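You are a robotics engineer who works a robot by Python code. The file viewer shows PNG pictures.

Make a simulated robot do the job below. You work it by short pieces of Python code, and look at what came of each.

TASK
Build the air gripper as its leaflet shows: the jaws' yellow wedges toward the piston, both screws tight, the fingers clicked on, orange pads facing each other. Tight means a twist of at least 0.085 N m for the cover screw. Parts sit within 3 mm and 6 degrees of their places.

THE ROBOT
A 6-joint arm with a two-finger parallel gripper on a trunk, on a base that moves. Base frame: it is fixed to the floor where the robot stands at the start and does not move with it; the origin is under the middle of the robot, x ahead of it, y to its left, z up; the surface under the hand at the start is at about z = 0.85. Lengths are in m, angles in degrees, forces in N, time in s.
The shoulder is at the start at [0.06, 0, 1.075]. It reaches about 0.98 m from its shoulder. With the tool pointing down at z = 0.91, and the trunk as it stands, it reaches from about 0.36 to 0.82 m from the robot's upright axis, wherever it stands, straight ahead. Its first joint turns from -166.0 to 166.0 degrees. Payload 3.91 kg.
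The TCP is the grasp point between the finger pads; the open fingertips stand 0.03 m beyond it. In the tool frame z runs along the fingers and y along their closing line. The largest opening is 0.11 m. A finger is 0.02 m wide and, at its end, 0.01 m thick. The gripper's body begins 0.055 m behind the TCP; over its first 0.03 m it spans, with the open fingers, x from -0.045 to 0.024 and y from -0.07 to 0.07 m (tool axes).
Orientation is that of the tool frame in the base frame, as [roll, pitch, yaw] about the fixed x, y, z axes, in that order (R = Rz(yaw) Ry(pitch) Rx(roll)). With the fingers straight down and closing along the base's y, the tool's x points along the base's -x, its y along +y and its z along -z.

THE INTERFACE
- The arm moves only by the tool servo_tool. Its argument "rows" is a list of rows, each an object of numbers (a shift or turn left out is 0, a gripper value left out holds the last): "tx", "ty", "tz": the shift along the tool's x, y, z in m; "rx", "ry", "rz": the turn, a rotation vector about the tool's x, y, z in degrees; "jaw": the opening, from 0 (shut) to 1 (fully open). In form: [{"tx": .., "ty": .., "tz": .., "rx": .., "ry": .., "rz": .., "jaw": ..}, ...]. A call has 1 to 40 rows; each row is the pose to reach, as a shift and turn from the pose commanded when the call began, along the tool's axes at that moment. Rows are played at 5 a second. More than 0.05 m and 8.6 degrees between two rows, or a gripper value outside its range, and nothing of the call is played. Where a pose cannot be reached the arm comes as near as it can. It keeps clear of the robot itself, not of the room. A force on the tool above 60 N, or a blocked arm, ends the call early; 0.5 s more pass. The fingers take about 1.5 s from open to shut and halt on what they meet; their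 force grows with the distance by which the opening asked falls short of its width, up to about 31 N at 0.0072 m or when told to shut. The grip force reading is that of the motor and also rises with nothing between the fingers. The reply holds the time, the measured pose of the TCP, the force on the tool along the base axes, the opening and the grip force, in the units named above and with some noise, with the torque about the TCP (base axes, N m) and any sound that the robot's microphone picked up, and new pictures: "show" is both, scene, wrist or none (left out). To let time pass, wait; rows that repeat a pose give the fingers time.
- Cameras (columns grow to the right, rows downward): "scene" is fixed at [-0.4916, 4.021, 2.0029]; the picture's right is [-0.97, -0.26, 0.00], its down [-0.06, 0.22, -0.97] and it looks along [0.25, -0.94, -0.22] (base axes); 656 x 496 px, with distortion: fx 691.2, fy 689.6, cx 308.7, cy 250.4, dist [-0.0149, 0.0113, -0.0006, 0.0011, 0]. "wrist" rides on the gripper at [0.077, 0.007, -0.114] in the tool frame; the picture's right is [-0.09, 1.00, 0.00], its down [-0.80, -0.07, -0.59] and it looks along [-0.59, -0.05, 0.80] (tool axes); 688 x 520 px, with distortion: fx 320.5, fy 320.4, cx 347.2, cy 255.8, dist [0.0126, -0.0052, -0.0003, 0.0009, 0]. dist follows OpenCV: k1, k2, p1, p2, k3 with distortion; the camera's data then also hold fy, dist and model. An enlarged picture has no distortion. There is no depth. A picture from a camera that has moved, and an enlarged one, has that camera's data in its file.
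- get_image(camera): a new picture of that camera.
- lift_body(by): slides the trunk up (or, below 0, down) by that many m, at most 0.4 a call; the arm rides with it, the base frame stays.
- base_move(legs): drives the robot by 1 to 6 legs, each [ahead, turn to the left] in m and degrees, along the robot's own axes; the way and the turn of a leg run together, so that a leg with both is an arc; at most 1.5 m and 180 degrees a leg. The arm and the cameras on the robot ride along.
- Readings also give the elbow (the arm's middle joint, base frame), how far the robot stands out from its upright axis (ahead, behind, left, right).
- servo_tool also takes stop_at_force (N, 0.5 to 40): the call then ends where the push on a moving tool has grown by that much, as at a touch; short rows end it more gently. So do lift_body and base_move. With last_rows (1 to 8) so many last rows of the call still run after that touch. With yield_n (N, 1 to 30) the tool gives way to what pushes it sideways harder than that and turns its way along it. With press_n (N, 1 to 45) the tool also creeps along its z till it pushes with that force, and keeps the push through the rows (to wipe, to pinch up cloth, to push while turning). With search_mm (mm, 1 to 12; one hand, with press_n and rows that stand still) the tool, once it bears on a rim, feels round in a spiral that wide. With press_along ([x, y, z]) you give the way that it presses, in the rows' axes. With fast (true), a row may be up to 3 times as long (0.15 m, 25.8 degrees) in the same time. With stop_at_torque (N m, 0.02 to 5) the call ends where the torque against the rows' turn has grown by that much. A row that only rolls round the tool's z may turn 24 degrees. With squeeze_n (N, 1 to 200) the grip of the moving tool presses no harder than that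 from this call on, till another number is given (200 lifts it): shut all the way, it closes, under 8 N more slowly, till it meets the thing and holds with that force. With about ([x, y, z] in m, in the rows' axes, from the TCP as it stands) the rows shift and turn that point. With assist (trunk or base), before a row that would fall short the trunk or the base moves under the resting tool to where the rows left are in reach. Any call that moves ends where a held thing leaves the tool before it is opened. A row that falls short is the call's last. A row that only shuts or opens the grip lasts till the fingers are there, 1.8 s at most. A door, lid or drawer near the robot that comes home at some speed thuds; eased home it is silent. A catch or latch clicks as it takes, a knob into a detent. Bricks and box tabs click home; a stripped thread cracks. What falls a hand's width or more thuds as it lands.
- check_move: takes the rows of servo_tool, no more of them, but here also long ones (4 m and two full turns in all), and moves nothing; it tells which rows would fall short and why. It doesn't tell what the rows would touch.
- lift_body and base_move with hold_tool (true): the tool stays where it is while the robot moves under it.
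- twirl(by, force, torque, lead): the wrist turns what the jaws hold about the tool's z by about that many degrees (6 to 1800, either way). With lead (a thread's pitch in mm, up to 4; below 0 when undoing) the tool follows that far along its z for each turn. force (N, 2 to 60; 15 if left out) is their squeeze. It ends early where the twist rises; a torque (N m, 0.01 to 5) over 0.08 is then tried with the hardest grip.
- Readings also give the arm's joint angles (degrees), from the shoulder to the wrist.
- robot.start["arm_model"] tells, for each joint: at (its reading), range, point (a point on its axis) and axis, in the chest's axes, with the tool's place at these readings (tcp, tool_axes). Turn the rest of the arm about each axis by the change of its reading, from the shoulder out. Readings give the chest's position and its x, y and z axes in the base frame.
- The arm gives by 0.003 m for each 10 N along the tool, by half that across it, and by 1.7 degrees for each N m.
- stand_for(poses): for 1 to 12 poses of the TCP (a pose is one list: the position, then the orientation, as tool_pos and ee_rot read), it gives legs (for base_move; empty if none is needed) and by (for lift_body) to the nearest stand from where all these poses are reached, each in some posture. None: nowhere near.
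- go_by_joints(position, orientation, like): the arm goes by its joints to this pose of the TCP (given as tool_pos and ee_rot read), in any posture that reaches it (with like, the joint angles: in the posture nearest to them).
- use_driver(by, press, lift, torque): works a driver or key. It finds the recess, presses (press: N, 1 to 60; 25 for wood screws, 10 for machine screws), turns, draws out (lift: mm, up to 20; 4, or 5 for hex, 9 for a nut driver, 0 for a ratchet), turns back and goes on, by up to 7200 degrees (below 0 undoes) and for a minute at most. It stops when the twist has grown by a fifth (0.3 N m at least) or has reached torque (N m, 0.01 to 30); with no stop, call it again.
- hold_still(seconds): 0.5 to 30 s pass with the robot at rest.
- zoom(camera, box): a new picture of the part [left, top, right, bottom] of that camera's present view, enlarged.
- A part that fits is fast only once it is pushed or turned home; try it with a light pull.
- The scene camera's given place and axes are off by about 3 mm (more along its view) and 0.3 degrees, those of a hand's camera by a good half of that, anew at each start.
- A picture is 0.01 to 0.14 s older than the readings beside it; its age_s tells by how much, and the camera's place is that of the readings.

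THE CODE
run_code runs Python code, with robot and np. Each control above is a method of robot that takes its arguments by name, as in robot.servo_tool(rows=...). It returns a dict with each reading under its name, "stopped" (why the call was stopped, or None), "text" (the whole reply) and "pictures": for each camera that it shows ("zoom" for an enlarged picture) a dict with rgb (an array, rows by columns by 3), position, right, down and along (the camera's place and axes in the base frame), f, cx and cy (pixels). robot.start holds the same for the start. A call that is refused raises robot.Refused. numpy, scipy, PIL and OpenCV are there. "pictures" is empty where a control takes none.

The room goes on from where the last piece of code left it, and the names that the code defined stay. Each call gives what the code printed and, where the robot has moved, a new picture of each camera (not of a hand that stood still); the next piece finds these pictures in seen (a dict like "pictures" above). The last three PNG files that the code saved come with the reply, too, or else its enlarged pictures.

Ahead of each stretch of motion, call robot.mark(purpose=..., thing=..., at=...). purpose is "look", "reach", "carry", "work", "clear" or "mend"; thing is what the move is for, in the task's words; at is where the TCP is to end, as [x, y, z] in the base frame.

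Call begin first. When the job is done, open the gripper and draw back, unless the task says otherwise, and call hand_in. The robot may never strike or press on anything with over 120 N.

Request:
begin()

```text
The code runs in /workdir/runs/start0.
time_s: 0.0
tool_pos: [0.278, -0.3829, 1.1997]
ee_rot: [179.9, 0.0, 180.0]
wrist_force: [-0.4, 0.7, 0.8]
wrist_torque: [0.0, -0.01, 0.0]
opening: 0.1099
finger_force: 0.0
joint angles: [60.4, 5.1, 0.0, 101.0, 0.0, 73.9, -60.4]
elbow: [0.0968, -0.063, 1.4705]
trunk travel left (down, up): [-0.5, 0.11]
robot x, y, heading: [0.0011, -0.0016, -0.4]
stands out: [0.33, 0.26, 0.263, 0.452]
chest position: [-0.0003, 0.0005, 1.0756]
chest axes: [[1.0, 0.0, 0.0], [0.0, 1.0, 0.0], [0.0, 0.0, 1.0]]
at 0 s; pictures: scene, wrist
```

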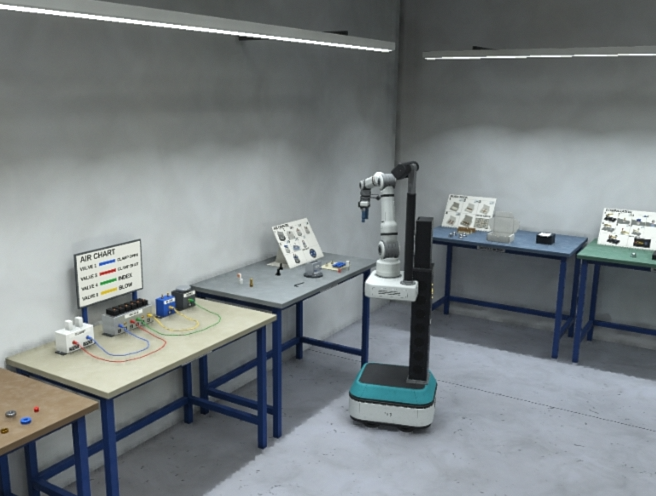

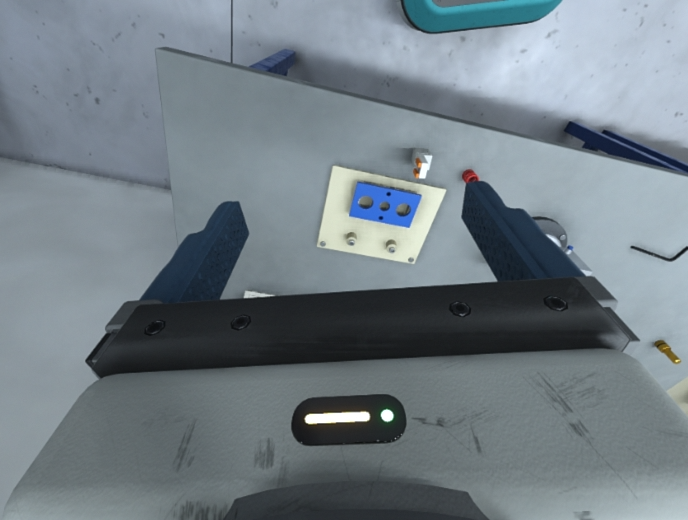

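```python
print({k:v for k,v in robot.start.items() if k not in('pictures',)})
from PIL import Image
def save(p,n): Image.fromarray(p['rgb']).save(n)
z=robot.zoom(camera='scene',box=[262,205,342,275]); save(z['pictures']['zoom'],'a.png')
print({k:v for k,v in z['pictures']['zoom'].items() if k!='rgb'}, z['pictures']['zoom']['rgb'].shape)
z=robot.zoom(camera='scene',box=[225,225,365,315]); save(z['pictures']['zoom'],'b.png')
z=robot.zoom(camera='wrist',box=[300,130,500,280]); save(z['pictures']['zoom'],'c.png')
print({k:v for k,v in robot.start['pictures']['wrist'].items() if k!='rgb'})
```

```text
{'stopped': None, 'text': 'time_s: 0.0\ntool_pos: [0.278, -0.3829, 1.1997]\nee_rot: [179.9, 0.0, 180.0]\nwrist_force: [-0.4, 0.7, 0.8]\nwrist_torque: [0.0, -0.01, 0.0]\nopening: 0.1099\nfinger_force: 0.0\njoint angles: [60.4, 5.1, 0.0, 101.0, 0.0, 73.9, -60.4]\nelbow: [0.0968, -0.063, 1.4705]\ntrunk travel left (down, up): [-0.5, 0.11]\nrobot x, y, heading: [0.0011, -0.0016, -0.4]\nstands out: [0.33, 0.26, 0.263, 0.452]\nchest position: [-0.0003, 0.0005, 1.0756]\nchest axes: [[1.0, 0.0, 0.0], [0.0, 1.0, 0.0], [0.0, 0.0, 1.0]]', 'time_s': 0.0, 'tool_pos': [0.278, -0.3829, 1.1997], 'ee_rot': [179.9, 0.0, 180.0], 'wrist_force': [-0.4, 0.7, 0.8], 'wrist_torque': [0.0, -0.01, 0.0], 'opening': 0.1099, 'finger_force': 0.0, 'joint angles': [60.4, 5.1, 0.0, 101.0, 0.0, 73.9, -60.4], 'elbow': [0.0968, -0.063, 1.4705], 'trunk travel left (down, up)': [-0.5, 0.11], 'robot x, y, heading': [0.0011, -0.0016, -0.4], 'stands out': [0.33, 0.26, 0.263, 0.452], 'chest position': [-0.0003, 0.0005, 1.0756], 'chest axes': [[1.0, 0.0, 0.0], [0.0, 1.0, 0.0], [0.0, 0.0, 1.0]], 'arm_model': {'at': [60.39, 5.08, 0.0, 100.98, -0.01, 73.94, -60.39], 'range': [[-164.0, 164.0], [-84.0, 118.0], [0.0, 0.0], [2.0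, 147.0], [-164.0, 164.0], [-115.0, 115.0], [-172.0, 172.0]], 'point': [[0.06, 0.0, -0.1598], [0.06, 0.0, 0.0002], [0.0652, -0.0092, 0.1197], [0.0961, -0.0635, 0.3952], [0.1574, -0.1715, 0.3988], [0.2769, -0.3817, 0.3292], [0.2769, -0.3817, 0.2592]], 'axis': [[0.0, 0.0, -1.0], [0.8694, 0.494, 0.0], [0.0, 0.0, 0.0], [0.8694, 0.494, 0.0], [0.4748, -0.8355, -0.2766], [0.8694, 0.4941, -0.0001], [-0.0001, -0.0001, -1.0]], 'slides': [False, False, False, False, False, False, False], 'tcp': [0.2769, -0.3817, 0.1242], 'tool_axes': [[-1.0, 0.0, 0.0001], [0.0, 1.0, -0.0001], [-0.0001, -0.0001, -1.0]]}}
{'position': array([-0.4916,  4.021 ,  2.0029]), 'right': array([-0.9666, -0.2563,  0.    ]), 'down': array([-0.0576,  0.2174, -0.9744]), 'along': array([ 0.2498, -0.9418, -0.2249]), 'f': 4941.2, 'cx': 375.9, 'cy': 324.9, 'age_s': 0.106} (502, 656, 3)
{'position': array([ 0.2007, -0.3748,  1.3143]), 'right': array([8.770e-02, 9.961e-01, 2.000e-04]), 'down': array([ 0.8005, -0.0706,  0.5951]), 'along': array([ 0.5928, -0.0519, -0.8037]), 'f': 320.5, 'cx': 347.2, 'cy': 255.8, 'fy': 320.4, 'dist': array([ 0.0126, -0.0052, -0.0003,  0.0009,  0.    ]), 'model': 'radial', 'age_s': 0.106}
at 0 s; pictures: a.png, b.png, c.png
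```

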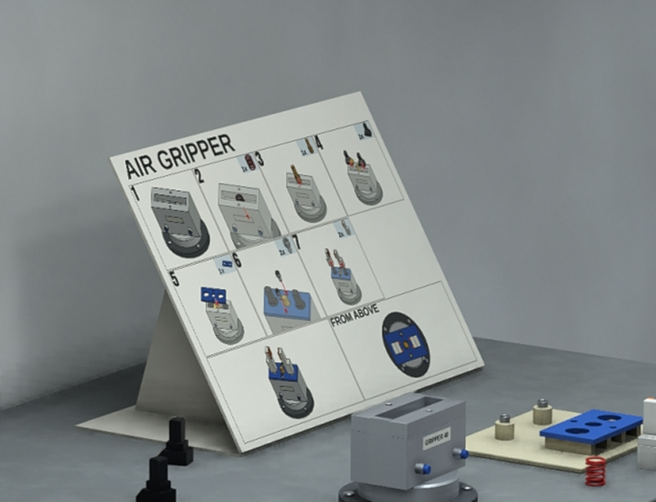

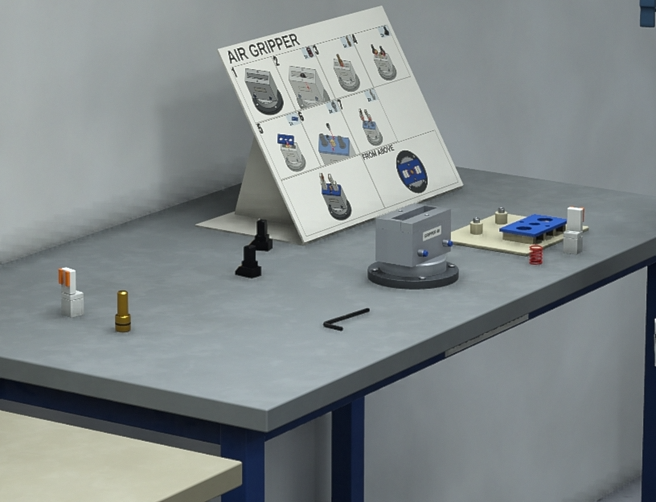

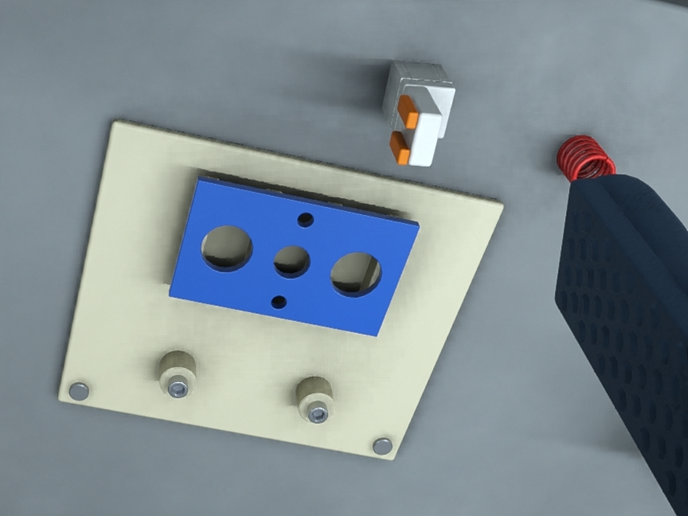

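```python
import cv2
def zoom(cam,box,n=None):
    p=robot.zoom(camera=cam,box=box)['pictures']['zoom']
    if n: save(p,n)
    return p
p1=zoom('scene',[274,215,314,245],'a.png')
p2=zoom('scene',[282,237,326,270],'b.png')
p3=zoom('scene',[296,252,356,292],'c.png')
```

```text
at 0 s; pictures: a.png, b.png, c.png
```

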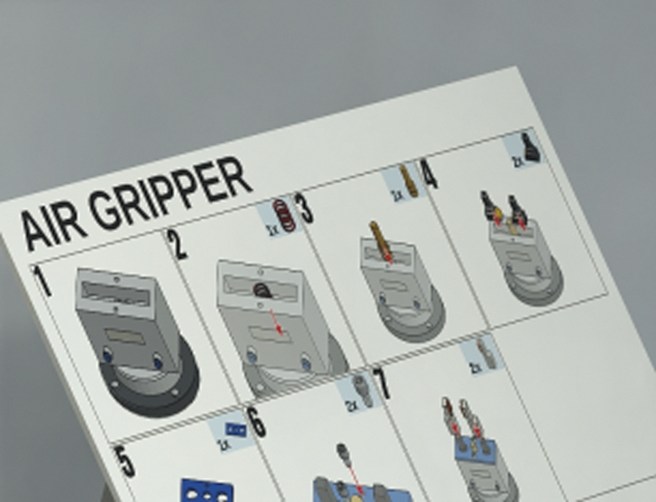

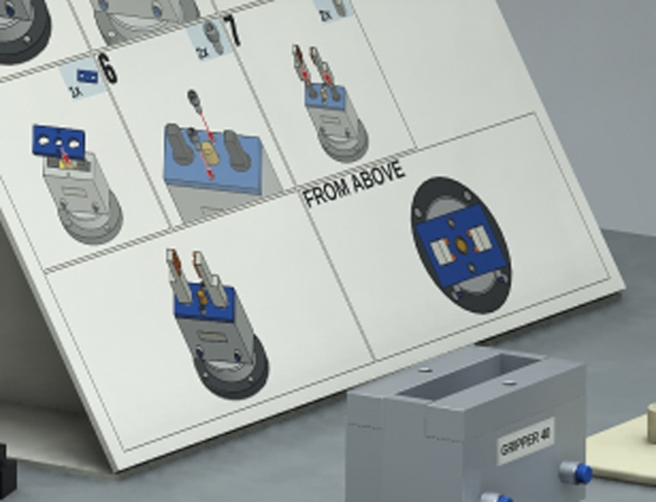

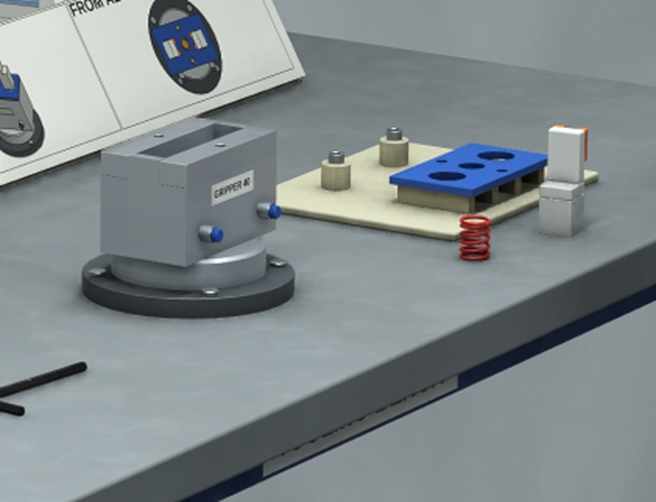

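```python
p4=zoom('scene',[232,266,262,289],'a.png')
p5=zoom('scene',[268,258,298,281],'b.png')
p6=zoom('wrist',[500,190,688,380],'c.png')
```

```text
at 0 s; pictures: a.png, b.png, c.png
```

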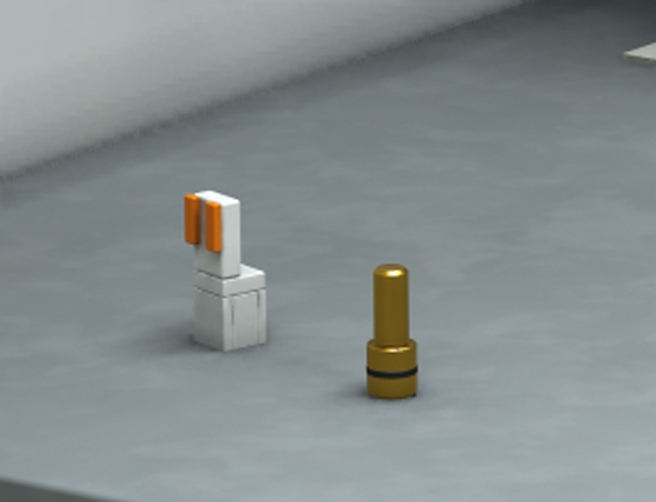

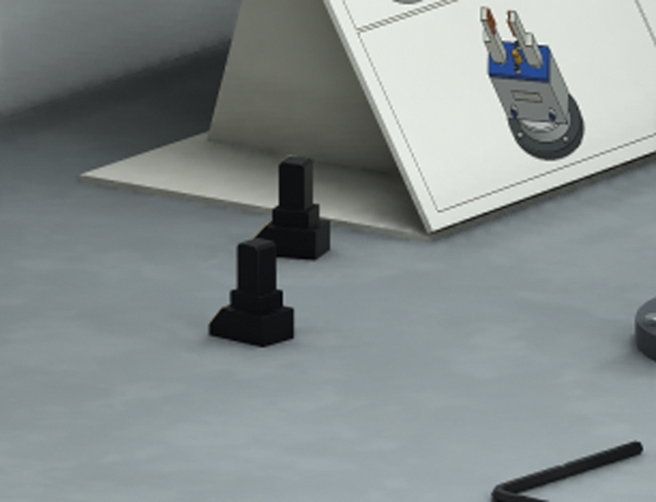

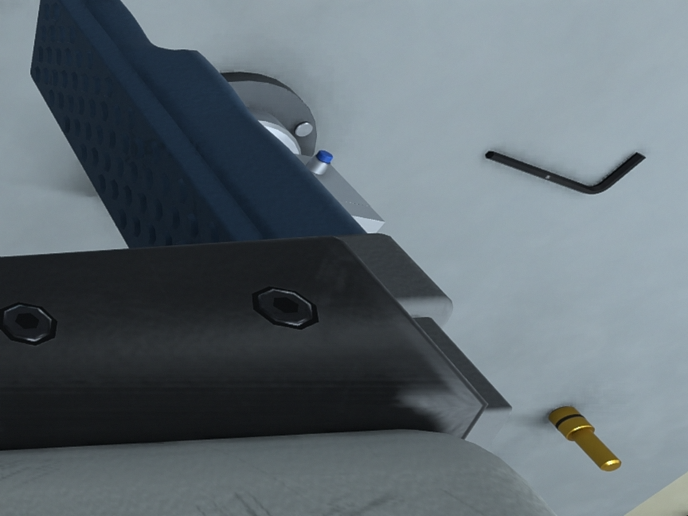

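```python
from scipy.spatial.transform import Rotation as Rot
np.set_printoptions(precision=4,suppress=True)
def ray(p,u,v):
    fy=p.get('fy',p['f'])
    if p.get('dist') is not None:
        K=np.array([[p['f'],0,p['cx']],[0,fy,p['cy']],[0,0,1.]])
        x,y=cv2.undistortPoints(np.array([[[u,v]]],float),K,np.array(p['dist'],float))[0,0]
    else:
        x=(u-p['cx'])/p['f']; y=(v-p['cy'])/fy
    d=x*np.array(p['right'])+y*np.array(p['down'])+np.array(p['along'])
    return np.array(p['position']),d/np.linalg.norm(d)
def onz(p,u,v,z):
    o,d=ray(p,u,v); return o+d*(z-o[2])/d[2]
def proj(p,X):
    X=np.atleast_2d(np.array(X,float))-np.array(p['position'])
    c=np.stack([X@p['right'],X@p['down'],X@p['along']],1)
    fy=p.get('fy',p['f'])
    K=np.array([[p['f'],0,p['cx']],[0,fy,p['cy']],[0,0,1.]])
    dist=np.array(p['dist'],float) if p.get('dist') is not None else np.zeros(5)
    return cv2.projectPoints(c,np.zeros(3),np.zeros(3),K,dist)[0].reshape(-1,2).squeeze()
def tri(*obs):
    A=np.zeros((3,3));b=np.zeros(3);R=[]
    for p,u,v in obs:
        o,d=ray(p,u,v);M=np.eye(3)-np.outer(d,d);A+=M;b+=M@o;R.append((o,M))
    X=np.linalg.solve(A,b)
    return X,[round(float(np.linalg.norm(M@(X-o)))*1000,2) for o,M in R]
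pw=zoom('wrist',[300,130,500,280])
print('screwA',tri((pw,178,388),(p3,394,129)))
print('screwB',tri((pw,317,413),(p3,336,152)))
print('cover c',tri((pw,292,261),(p3,471,166)))
print('piston top',tri((p6,612,465),(p4,391,267)))
print('piston base',tri((p6,562,414),(p4,392,391)))
print('key end',tri((p6,488,155),(p3,85,367)))
print('tray corner',tri((pw,504,204),(p3,456,235)))
print('finger top',tri((pw,425,140),(p3,567,128)))
```

```text
screwA (array([ 0.508 , -0.3933,  0.8799]), [10.26, 10.26])
screwB (array([ 0.529 , -0.3267,  0.8796]), [10.37, 10.37])
cover c (array([ 0.4466, -0.3368,  0.8751]), [9.96, 9.96])
piston top (array([0.8528, 0.2694, 0.9055]), [9.43, 9.43])
piston base (array([0.8535, 0.2691, 0.8551]), [8.9, 8.9])
key end (array([0.5748, 0.0932, 0.8551]), [8.57, 8.57])
tray corner (array([ 0.4348, -0.2398,  0.8577]), [9.24, 9.24])
finger top (array([ 0.3777, -0.2889,  0.9156]), [9.62, 9.62])
at 0 s; pictures: 011_zoom.png
```

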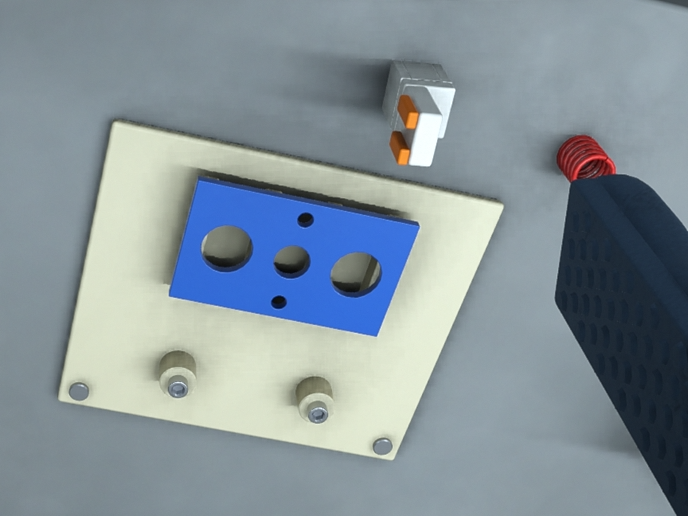

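```python
g1=zoom('scene',[338,190,394,232],'a.png')
print(proj(g1,[[0.278,-0.3829+0.06,1.1697],[0.278,-0.3829-0.06,1.1697]]))
g2=zoom('scene',[330,150,470,300],'b.png')
g3=zoom('scene',[180,200,450,450],'c.png')
```

```text
[[325.701  393.1621]
 [363.5435 354.9637]]
at 0 s; pictures: a.png, b.png, c.png
```

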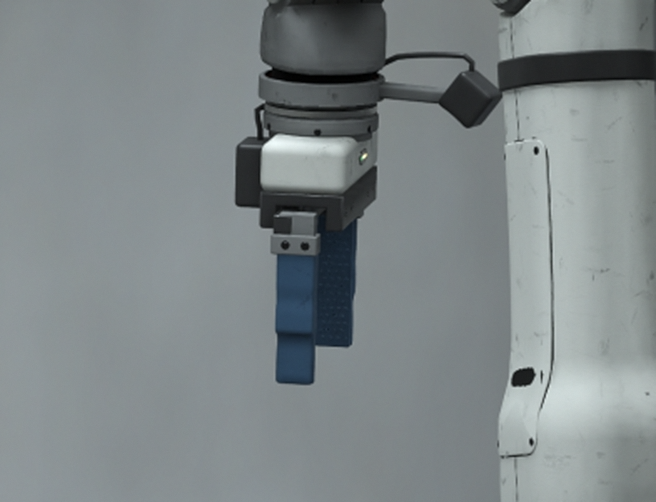

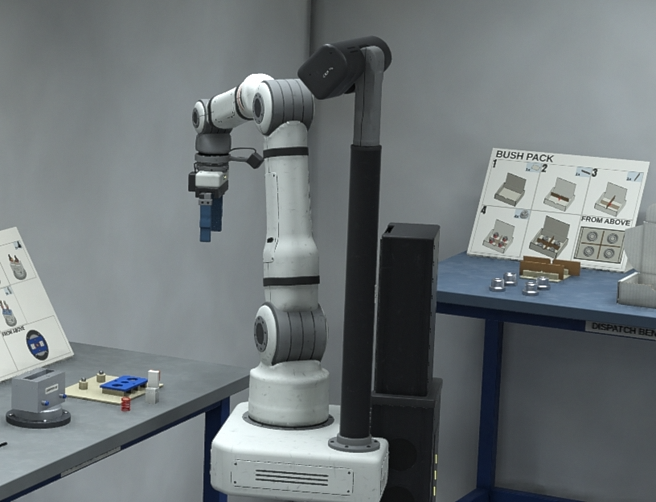

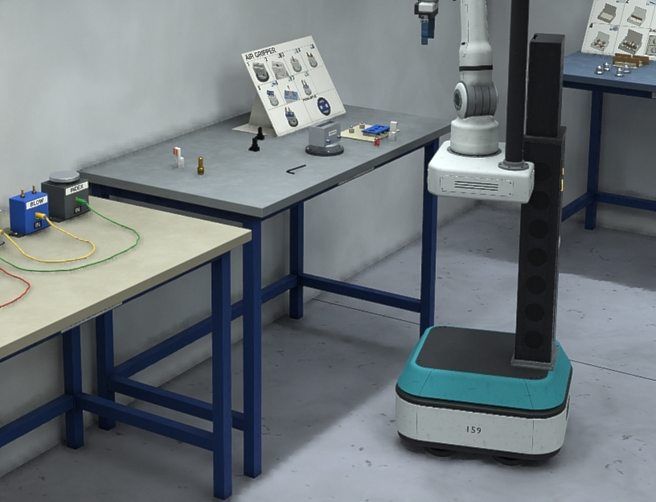

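```python
from scipy.optimize import least_squares
def rotcam(p,w,dp=(0,0,0)):
    q=dict(p);R=Rot.from_rotvec(w).as_matrix()
    for k in('right','down','along'): q[k]=R@np.array(p[k])
    q['position']=np.array(p['position'])+np.array(dp)
    return q
pairs=[('screwA',pw,178,388,p3,394,129),('screwB',pw,317,413,p3,336,152),('cover',pw,292,261,p3,471,166),('ptop',p6,612,465,p4,391,267),('pbase',p6,562,414,p4,392,391),('keyend',p6,488,155,p3,85,367),('traycorner',pw,504,204,p3,456,235),('ftop',pw,425,140,p3,567,128)]
def res(w):
    r=list(((proj(rotcam(g1,w),[[0.278,-0.3829+0.06,1.1697],[0.278,-0.3829-0.06,1.1697]])-np.array([[296,382],[334,346]]))/g1['f']*4.4*1000).ravel())
    for n,a,u,v,b,s,t in pairs:
        o1,d1=ray(a,u,v);o2,d2=ray(rotcam(b,w),s,t);nn=np.cross(d1,d2);nn/=np.linalg.norm(nn)
        r.append(0.3*1000*nn@(o1-o2))
    return np.r_[r,np.degrees(w)/0.3]
s=least_squares(res,np.zeros(3));WS=s.x;print(np.degrees(WS),s.fun)
def sc(p): return rotcam(p,WS)
for n,a,u,v,b,s,t in pairs: print(n,tri((a,u,v),(sc(b),s,t)))
pw0=robot.start['pictures']['wrist']
for zt in (0.85,):
  print('table edge',onz(pw0,157,49,zt),onz(pw0,687,174,zt),onz(pw0,177,240,zt))
  print('spring base',onz(pw,579,154,zt),onz(sc(p3),475,256,zt))
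  print('body base',onz(sc(p3),188,293,zt))
  print('jaws',onz(sc(p5),255,334,zt),onz(sc(p5),294,250,zt))
  print('finger2',onz(sc(p4),230,341,zt), 'piston',onz(sc(p4),392,391,zt),onz(p6,562,414,zt))
  print('key',onz(p6,488,155,zt+.002),onz(p6,597,192,zt+.002),onz(p6,641,156,zt+.002))
  print('leaflet',onz(sc(p2),117,471,zt),onz(sc(p2),625,290,zt))
```

```text
[ 0.0039  0.3759 -0.1456] [-0.1181  0.4076 -0.0968 -0.6644  0.3636  0.5022  0.1508  0.6149  0.1186
 -0.3121 -0.2546  0.0484  0.013   1.2531 -0.4854]
screwA (array([ 0.497 , -0.3935,  0.8789]), [0.61, 0.61])
screwB (array([ 0.518 , -0.3275,  0.8786]), [0.84, 0.84])
cover (array([ 0.4365, -0.3377,  0.8735]), [0.25, 0.25])
ptop (array([0.8417, 0.2633, 0.9026]), [1.02, 1.02])
pbase (array([0.8424, 0.2635, 0.8523]), [0.2, 0.2])
keyend (array([0.5648, 0.0891, 0.8531]), [0.52, 0.52])
traycorner (array([ 0.425 , -0.2412,  0.8558]), [0.42, 0.42])
ftop (array([ 0.3683, -0.2901,  0.9134]), [0.08, 0.08])
table edge [ 0.2115 -0.6078  0.85  ] [0.4357 0.1173 0.85  ] [ 0.4833 -0.6961  0.85  ]
spring base [ 0.4071 -0.2088  0.85  ] [ 0.4078 -0.2173  0.85  ]
body base [ 0.5506 -0.0895  0.85  ]
jaws [ 0.7703 -0.048   0.85  ] [ 0.7954 -0.1868  0.85  ]
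finger2 [0.9324 0.2046 0.85  ] piston [0.8454 0.2554 0.85  ] [0.8453 0.2666 0.85  ]
key [0.5663 0.0906 0.852 ] [0.604  0.1759 0.852 ] [0.5758 0.1894 0.852 ]
leaflet [ 0.7468 -0.2342  0.85  ] [ 0.6101 -0.6299  0.85  ]
at 0 s; pictures: none, as the robot has not moved
```

```python
X,e=tri((p6,384,223),(sc(p3),186,166));print(X,e)
zb=X[2]
for uv in [(100,150),(186,166),(276,130),(197,118),(159,135),(220,145)]: print(onz(sc(p3),*uv,zb))
print('cover')
for uv in [(198,177),(419,224),(377,336),(169,296),(227,248),(292,261),(356,274),(305.5,219),(279,302)]: print(onz(pw,*uv,0.8735))
b1=zoom('scene',[301,258,327,282],'a.png')
b2=zoom('scene',[322,258,354,280],'b.png')
b3=zoom('wrist',[395,135,495,210],'c.png')
```

```text
[ 0.539  -0.0359  0.9402] [0.27, 0.27]
[ 0.5955 -0.0577  0.9402]
[ 0.5386 -0.0352  0.9402]
[ 0.5093 -0.1323  0.9402]
[ 0.5607 -0.1477  0.9402]
[ 0.5718 -0.1016  0.9402]
[ 0.5319 -0.0884  0.9402]
cover
[ 0.3929 -0.3767  0.8735]
[ 0.4231 -0.2823  0.8735]
[ 0.4789 -0.299   0.8735]
[ 0.4491 -0.3938  0.8735]
[ 0.4273 -0.3662  0.8735]
[ 0.4362 -0.3377  0.8735]
[ 0.4453 -0.3092  0.8735]
[ 0.4163 -0.3315  0.8735]
[ 0.4567 -0.344   0.8735]
at 0 s; pictures: a.png, b.png, c.png
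```

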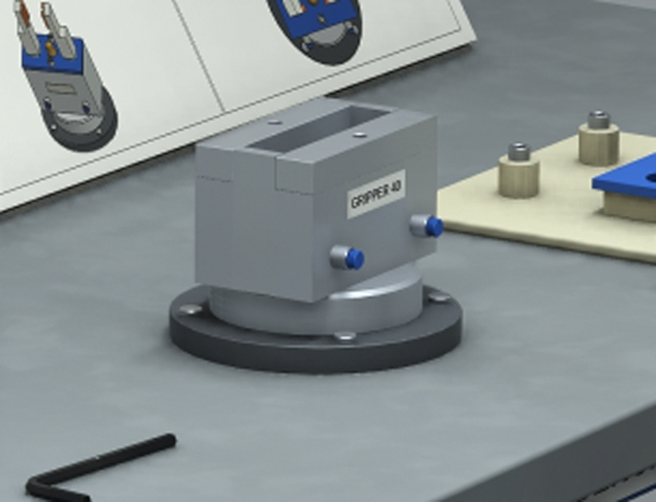

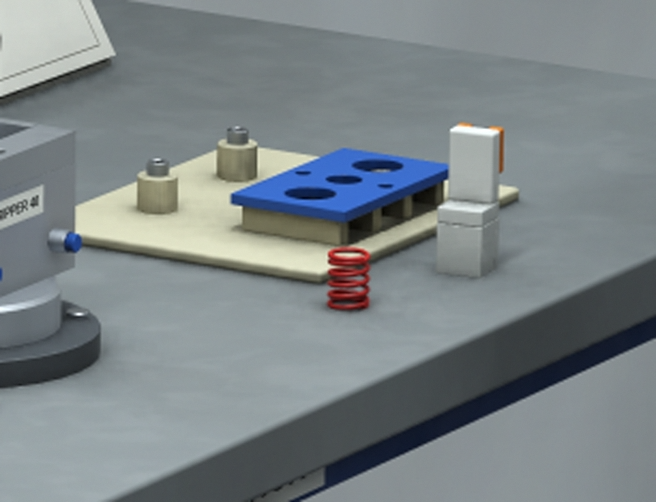

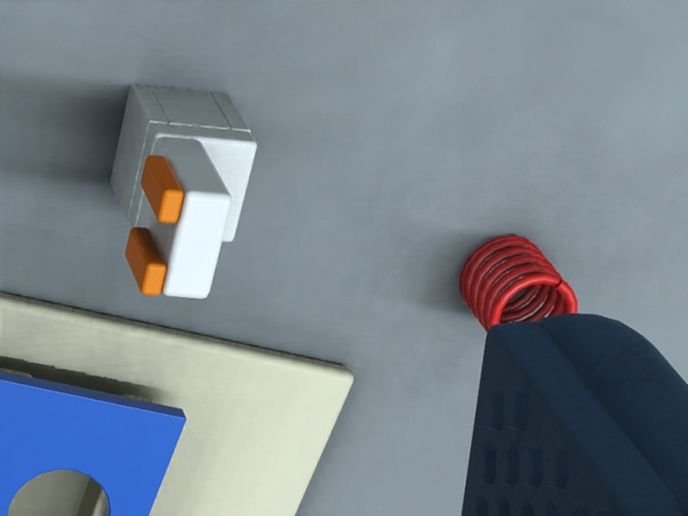

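```python
def P(x,y,z,psi): return [x,y,z,180,0,((180+psi+180)%360)-180]
poses=[P(0.407,-0.209,0.89,-17),P(0.407,-0.209,1.02,-17),P(0.552,-0.094,0.96,-17),P(0.552,-0.094,1.08,73),P(0.845,0.266,0.91,0),P(0.935,0.215,0.92,0),P(0.935,0.215,1.0,0),P(0.368,-0.29,0.92,-17),P(0.497,-0.3935,0.9,-17),P(0.795,-0.18,0.9,-17)]
r=robot.stand_for(poses=poses);print(r['text'])
r=robot.stand_for(poses=poses[2:]);print(r['text'])
c1=zoom('scene',[350,255,440,323],'a.png')
c2=zoom('wrist',[380,0,580,150],'b.png')
```

```text
legs: [[0.0, 26.6], [0.3354, 0.0], [0.0, -26.6]]
by: 0.1
legs: [[0.0, 26.6], [0.3354, 0.0], [0.0, -26.6]]
by: 0.1
at 0 s; pictures: scene, wrist, a.png, b.png
```

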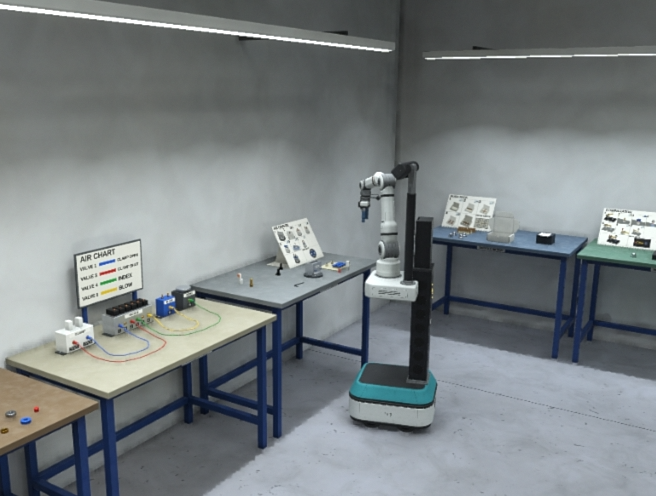

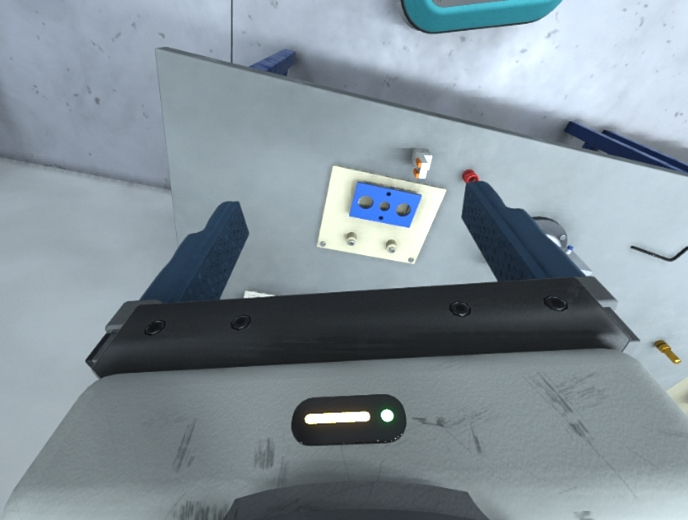

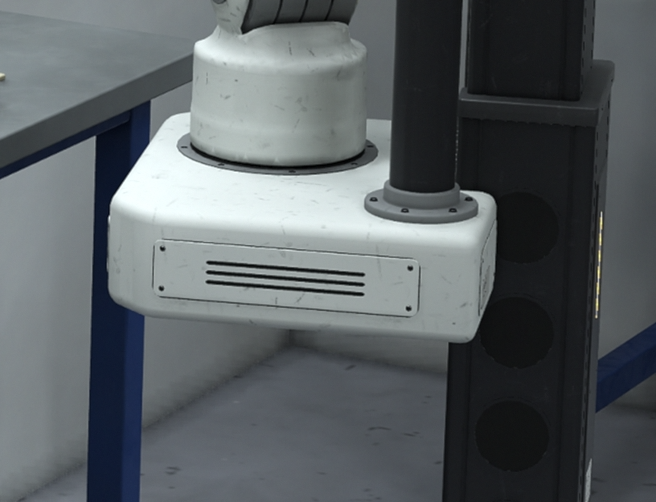

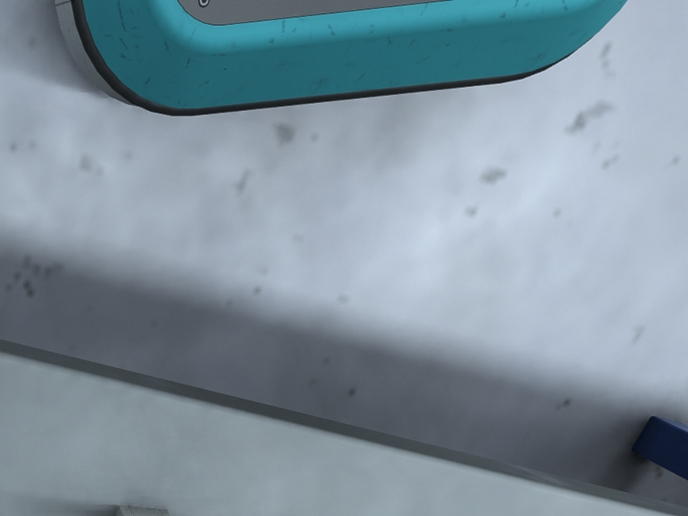

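```python
o,d=ray(sc(c1),277,152); t=((np.array([0.06,0])-o[:2])@d[:2])/(d[:2]@d[:2]); Xc=o+t*d; print('arm foot',Xc)
for uv in [(112,205),(478,232),(496,196),(165,116)]: print(onz(sc(c1),*uv,Xc[2]-0.005))
R0=np.diag([-1.,1,-1])
def Rpsi(psi): return Rot.from_euler('z',psi,degrees=True).as_matrix()@R0
def Rof(r): return Rot.from_euler('xyz',r['ee_rot'],degrees=True).as_matrix()
def row(p0,Ra,p,Rb,jaw=None):
    t=Ra.T@(np.array(p)-p0); w=np.degrees(Rot.from_matrix(Ra.T@Rb).as_rotvec())
    d=dict(tx=float(t[0]),ty=float(t[1]),tz=float(t[2]),rx=float(w[0]),ry=float(w[1]),rz=float(w[2]))
    if jaw is not None: d['jaw']=float(jaw)
    return d
p0=np.array(robot.start['tool_pos']);Ra=Rof(robot.start)
def test(bx,by,h):
    Rb=Rot.from_euler('z',-h,degrees=True).as_matrix()
    for q in poses:
        psi=q[5]-180
        p=Rb@(np.array(q[:3])-[bx,by,0])
        r=robot.check_move(rows=[row(p0,Ra,p+[0,0,0.03],Rpsi(psi-h)),row(p0,Ra,p,Rpsi(psi-h))])
        print(q[:3],round(np.hypot(p[0]-.06,p[1]),3),r['text'][:200].replace('\n',' '))
test(0.15,0,0)
print()
test(0.15,0.08,0)
```

```text
arm foot [0.0619 0.0003 0.9124]
[0.168  0.1799 0.9074]
[-0.123   0.1776  0.9074]
[-0.1257  0.068   0.9074]
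[ 0.1738 -0.1088  0.9074]
[0.407, -0.209, 0.89] 0.287 would fall short: row 1, 2 (row 1: joint 3 at its end (1 is at the shoulder); short by 0.008 m and 0.0 degrees; the last pose is in reach with the trunk moved by -0.05 m; with assist the robot looks f
[0.407, -0.209, 1.02] 0.287 every row is in reach
[0.552, -0.094, 0.96] 0.355 every row is in reach
[0.552, -0.094, 1.08] 0.355 every row is in reach
[0.845, 0.266, 0.91] 0.688 every row is in reach
[0.935, 0.215, 0.92] 0.756 every row is in reach
[0.935, 0.215, 1.0] 0.756 every row is in reach
[0.368, -0.29, 0.92] 0.33 every row is in reach
[0.497, -0.3935, 0.9] 0.487 every row is in reach
[0.795, -0.18, 0.9] 0.612 every row is in reach

[0.407, -0.209, 0.89] 0.35 every row is in reach
[0.407, -0.209, 1.02] 0.35 every row is in reach
[0.552, -0.094, 0.96] 0.384 every row is in reach
[0.552, -0.094, 1.08] 0.384 every row is in reach
[0.845, 0.266, 0.91] 0.662 every row is in reach
[0.935, 0.215, 0.92] 0.737 every row is in reach
[0.935, 0.215, 1.0] 0.737 every row is in reach
[0.368, -0.29, 0.92] 0.402 every row is in reach
[0.497, -0.3935, 0.9] 0.554 every row is in reach
[0.795, -0.18, 0.9] 0.64 every row is in reach
at 0 s; pictures: scene, wrist
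```

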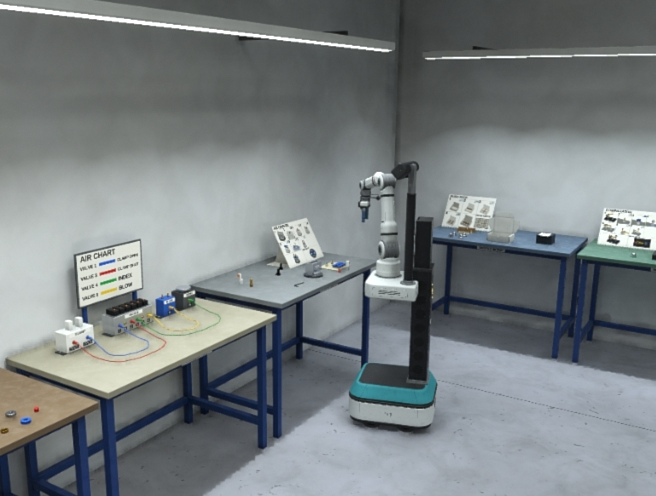

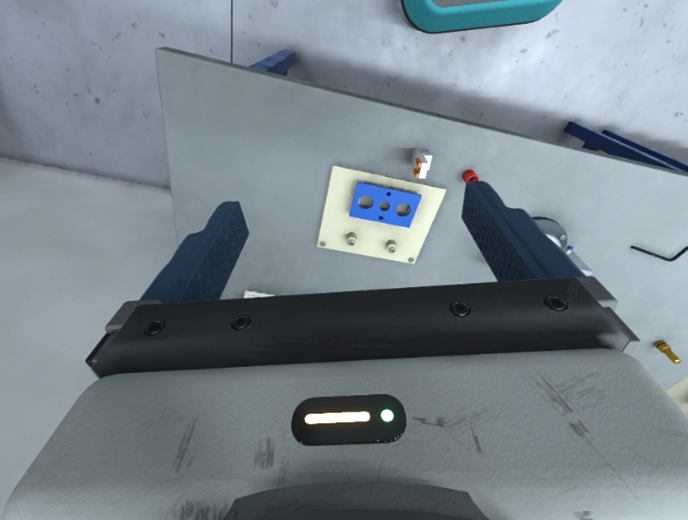

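```python
robot.mark(purpose='reach',thing='spring',at=[0.60,-0.098,1.2])
r=robot.base_move(legs=[[0.16,36]]);print(r['text'])
```

```text
time_s: 2.5
tool_pos: [0.6026, -0.1144, 1.1992]
ee_rot: [-180.0, 0.1, -144.8]
wrist_force: [0.4, -0.9, 0.6]
wrist_torque: [0.0, -0.02, -0.01]
opening: 0.1099
finger_force: 0.1
joint angles: [60.4, 5.1, 0.0, 101.0, 0.0, 74.0, -60.4]
elbow: [0.2705, 0.0437, 1.4712]
trunk travel left (down, up): [-0.5, 0.11]
robot x, y, heading: [0.1581, 0.0356, 35.4]
stands out: [0.33, 0.26, 0.263, 0.452]
chest position: [0.1572, 0.0369, 1.0749]
chest axes: [[0.8174, 0.5761, 0.0001], [-0.5761, 0.8174, 0.0002], [0.0, -0.0002, 1.0]]
at 3 s; pictures: scene, wrist
```

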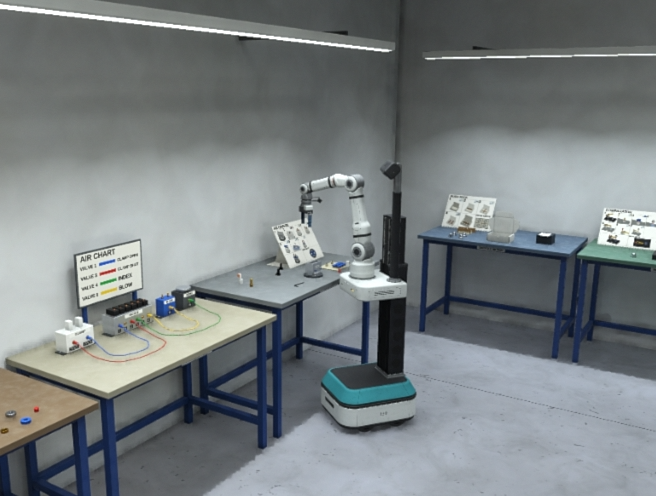

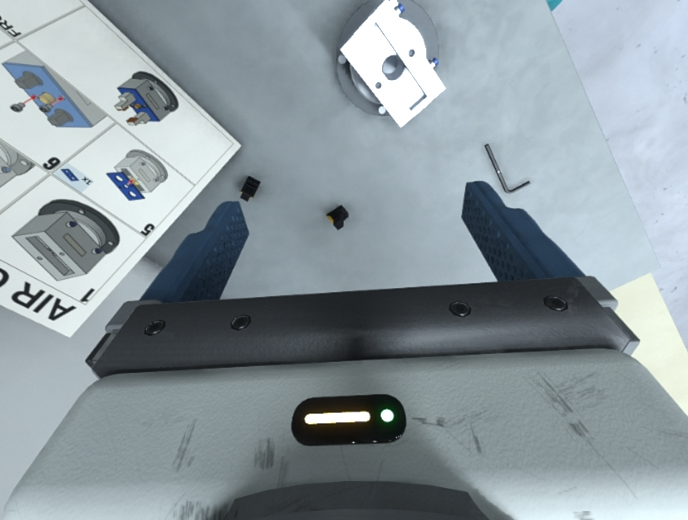

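```python
last=r
w1=seen['wrist']
w1a=zoom('wrist',[310,0,480,135],'a.png')
w1b=zoom('wrist',[0,30,200,230]); Image.fromarray(w1b['rgb']).rotate(140,expand=True,resample=Image.BICUBIC).save('b.png')
w1c=zoom('wrist',[230,150,360,248],'c.png')
```

```text
at 3 s; pictures: a.png, b.png, c.png
```

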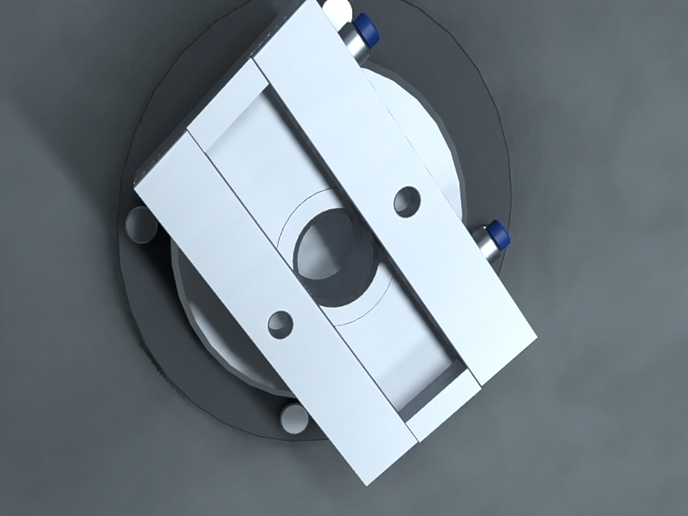

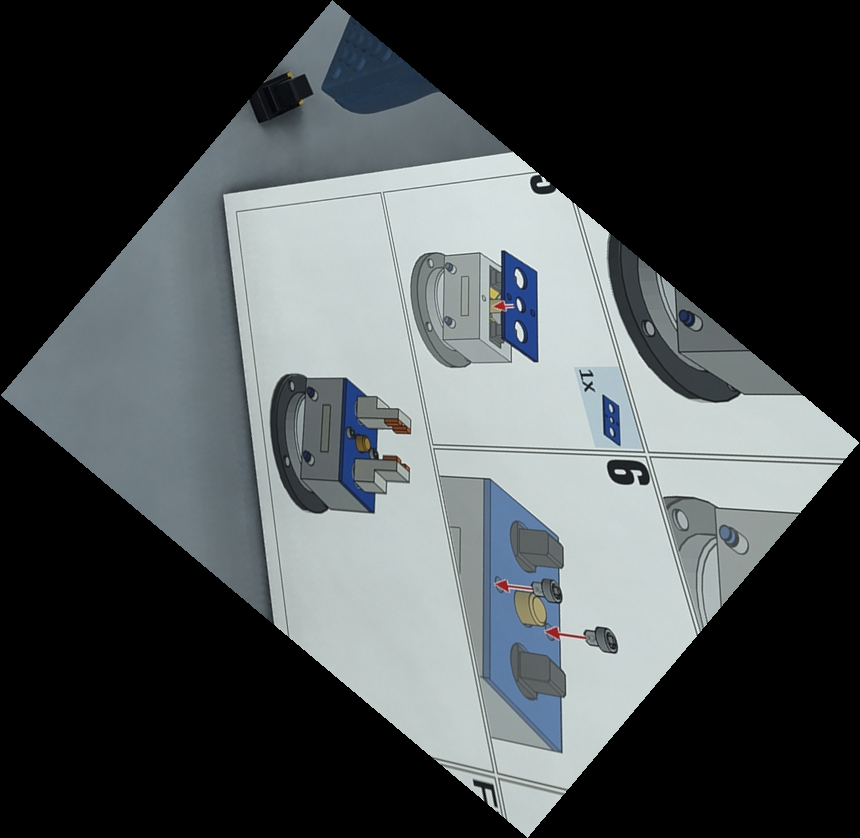

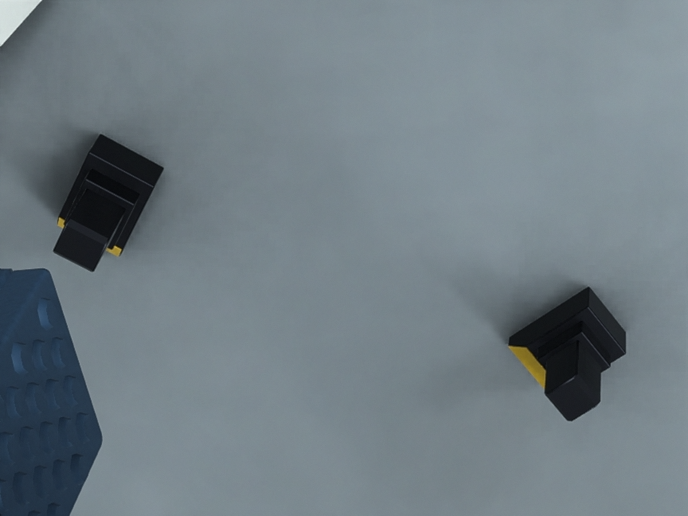

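```python
print('corner FL',tri((w1a,537,337),(p6,384,223)),tri((w1a,537,337),(sc(b1),314,166)))
print('corner BL',tri((w1a,366.5,486),(sc(b1),196,148)))
print('corner BR',tri((w1a,135,188),(sc(b1),325,98)))
print('holes',tri((w1a,407,202),(sc(b1),360,135)),tri((w1a,280,325),(sc(b1),275,122)))
zb=0.939
U=np.array([np.cos(np.radians(-17.2)),np.sin(np.radians(-17.2)),0]);V=np.cross([0,0,1],U)
h1=onz(w1a,407,202,zb);h2=onz(w1a,280,325,zb);C=(h1+h2)/2;print(C,h1,h2)
for n,uv in dict(FL=(537,337),BL=(366.5,486),BR=(135,188),s1=(269,83),s2=(468,367),s3=(405,424),s4=(204,153)).items():
    X=onz(w1a,*uv,zb)-C;print(n,round(X@U*1000,1),round(X@V*1000,1))
# leaflet plane
A,e=tri((w1,241,146),(sc(p2),117,471));print(A,e)
B,e=tri((w1,69,338),(sc(p1),-3,204));print(B,e)
up=(B-A);up-=V*(up@V);up/=np.linalg.norm(up)
def rect(p,org,ex,ey,w,h,s):
    xs,ys=np.meshgrid(np.arange(int(w/s))*s,np.arange(int(h/s))*s)
    X=org+xs[...,None]*ex+ys[...,None]*ey
    uv=proj(p,X.reshape(-1,3)).reshape(xs.shape+(2,)).astype(np.float32)
    return cv2.remap(p['rgb'],uv[...,0],uv[...,1],cv2.INTER_CUBIC)
za=zoom('wrist',[0,45,125,140]);zb_=zoom('wrist',[90,55,205,142]);zc=zoom('wrist',[80,130,195,217])
Image.fromarray(rect(za,A+up*0.17-V*0.1,-V,-up,0.11,0.10,0.00015)).save('a.png')
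Image.fromarray(rect(zb_,A+up*0.09-V*0.06,-V,-up,0.10,0.09,0.00013)).save('b.png')
Image.fromarray(rect(zc,A+up*0.17-V*0.0,-V,-up,0.11,0.10,0.00015)).save('c.png')
```

```text
corner FL (array([ 0.5369, -0.0374,  0.9428]), [0.62, 0.62]) (array([ 0.5373, -0.0356,  0.9395]), [0.82, 0.82])
corner BL (array([ 0.5926, -0.0527,  0.939 ]), [0.87, 0.87])
corner BR (array([ 0.5618, -0.1474,  0.9404]), [0.18, 0.18])
holes (array([ 0.5301, -0.0854,  0.9413]), [0.92, 0.92]) (array([ 0.5701, -0.098 ,  0.941 ]), [1.01, 1.01])
[ 0.5492 -0.0916  0.939 ] [ 0.5291 -0.0852  0.939 ] [ 0.5693 -0.0979  0.939 ]
FL -28.6 49.7
BL 29.2 49.5
BR 28.4 -49.6
s1 -10.8 -43.1
s2 -10.6 43.1
s3 10.9 43.3
s4 10.5 -43.2
[ 0.7391 -0.2113  0.8558] [1.11, 1.11]
[ 0.877  -0.2589  1.1171] [0.13, 0.13]
at 3 s; pictures: a.png, b.png, c.png
```

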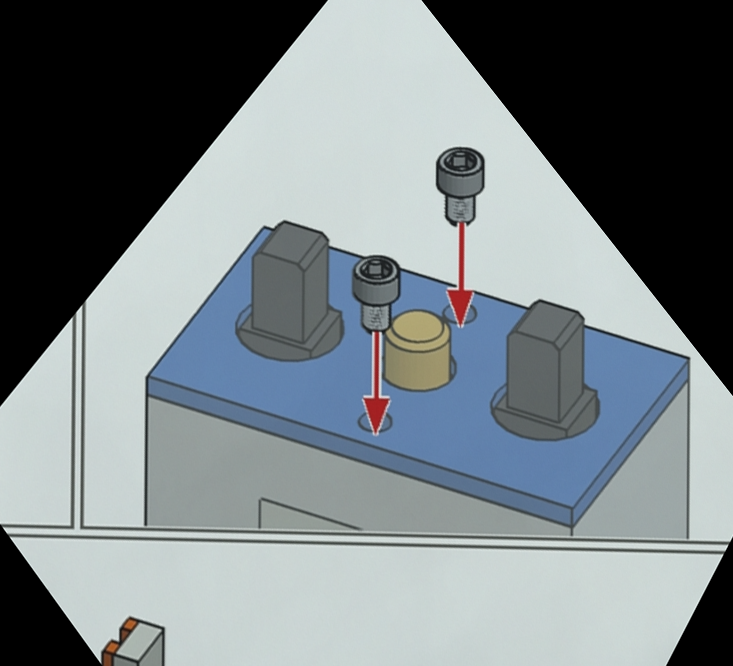

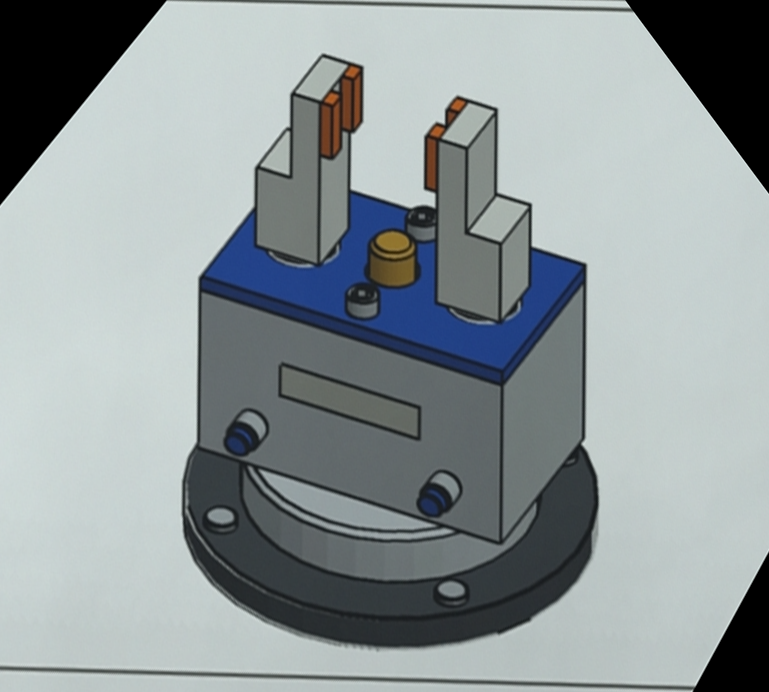

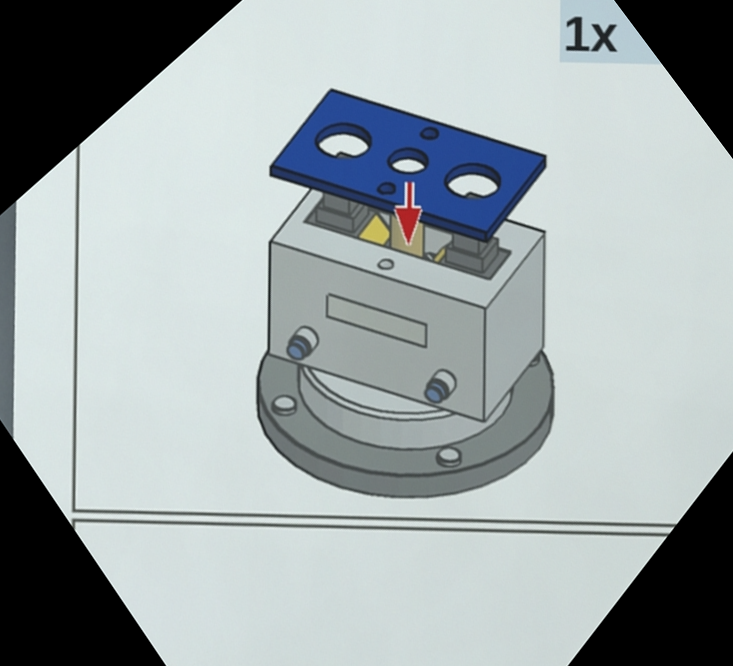

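```python
w1d=zoom('wrist',[365,35,435,115],'a.png')
def onplane(p,u,v,n,X0):
    o,d=ray(p,u,v);return o+d*((X0-o)@n)/(d@n)
for uv in [(460,358),(398,412)]: print(onplane(w1a,*uv,V,C+V*0.0432))
for z in (0.925,0.92,0.915):
    print(z,[((onz(w1a,*uv,z)-C)@V*1000).round(1) for uv in [(312,221),(362,292)]])
def hgt(p,u,v,xy):
    o,d=ray(p,u,v);t=((np.array(xy)-o[:2])@d[:2])/(d[:2]@d[:2]);return o+t*d
print('spring',hgt(sc(b2),349,254,(0.407,-0.209)),hgt(sc(b2),349,305,(0.407,-0.209)),hgt(sc(b2),328,280,(0.407,-0.209))-hgt(sc(b2),370,280,(0.407,-0.209)))
print('piston',[hgt(sc(p4),391,v,(0.845,0.266))[2] for v in (267,344,391)],hgt(sc(p4),367,360,(0.845,0.266))-hgt(sc(p4),417,360,(0.845,0.266)),hgt(sc(p4),373,300,(0.845,0.266))-hgt(sc(p4),409,300,(0.845,0.266)))
print('jaw',[hgt(sc(p5),256,v,(0.77,-0.04))[2] for v in (243,292,310,338)])
print('finger',[hgt(sc(p4),225,v,(0.932,0.21))[2] for v in (196,272,287,341)])
```

```text
[ 0.5517 -0.0471  0.9265]
[ 0.5722 -0.0534  0.9252]
0.925 [np.float64(-11.3), np.float64(11.3)]
0.92 [np.float64(-10.6), np.float64(12.3)]
0.915 [np.float64(-10.0), np.float64(13.3)]
spring [ 0.4064 -0.2091  0.8743] [ 0.4061 -0.2092  0.8516] [ 0.0176  0.0037 -0.0003]
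piston [np.float64(0.9039409595303287), np.float64(0.8723024341247831), np.float64(0.852936654055759)] [0.0186 0.0066 0.0003] [0.0134 0.0047 0.0002]
jaw [np.float64(0.8918352240880483), np.float64(0.8704481778904154), np.float64(0.8625798555959965), np.float64(0.8503275535365289)]
finger [np.float64(0.9121278181416521), np.float64(0.880409243099195), np.float64(0.8741362281657201), np.float64(0.851518404088417)]
at 3 s; pictures: a.png
```

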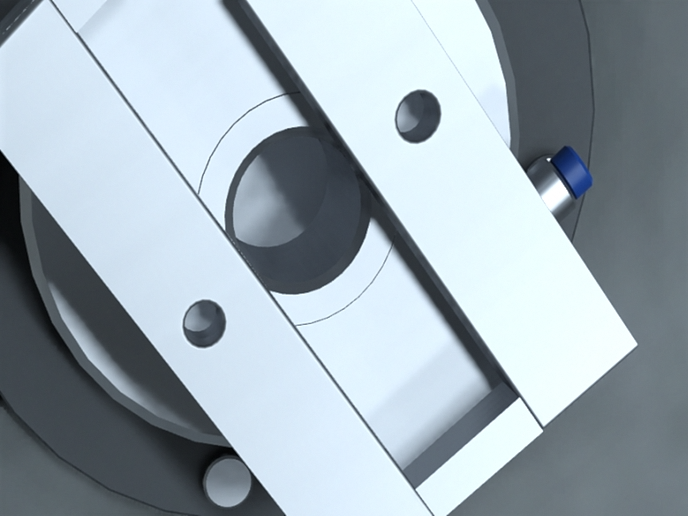

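```python
import time
t=time.time()
L=[]
for i in range(6):
    g=robot.get_image(camera='wrist');p=g['pictures']['wrist'];L.append(np.r_[p['position'],p['along'],p['right']])
print(time.time()-t, g.keys(), g['text'])
print(np.array(L)); print(w1['position'],w1['along'],w1a['position'],w1a['along'])
f1=zoom('wrist',[170,170,290,310],'a.png');f2=zoom('wrist',[440,160,560,300],'b.png')
```

```text
2.840940237045288 dict_keys(['stopped', 'text', 'taken', 'pictures']) taken
[[ 0.5367 -0.1543  1.3142  0.5141  0.2984 -0.8041 -0.5017  0.865   0.0003]
 [ 0.5367 -0.1543  1.3142  0.5141  0.2984 -0.8041 -0.5017  0.865   0.0003]
 [ 0.5367 -0.1543  1.3142  0.5141  0.2984 -0.8041 -0.5017  0.865   0.0003]
 [ 0.5367 -0.1543  1.3142  0.5141  0.2984 -0.8041 -0.5017  0.865   0.0003]
 [ 0.5367 -0.1543  1.3142  0.5141  0.2984 -0.8041 -0.5017  0.865   0.0003]
 [ 0.5367 -0.1543  1.3142  0.5141  0.2984 -0.8041 -0.5017  0.865   0.0003]]
[ 0.5367 -0.1543  1.3142] [ 0.5141  0.2984 -0.8041] [ 0.5367 -0.1543  1.3142] [ 0.5141  0.2984 -0.8041]
at 3 s; pictures: a.png, b.png
```

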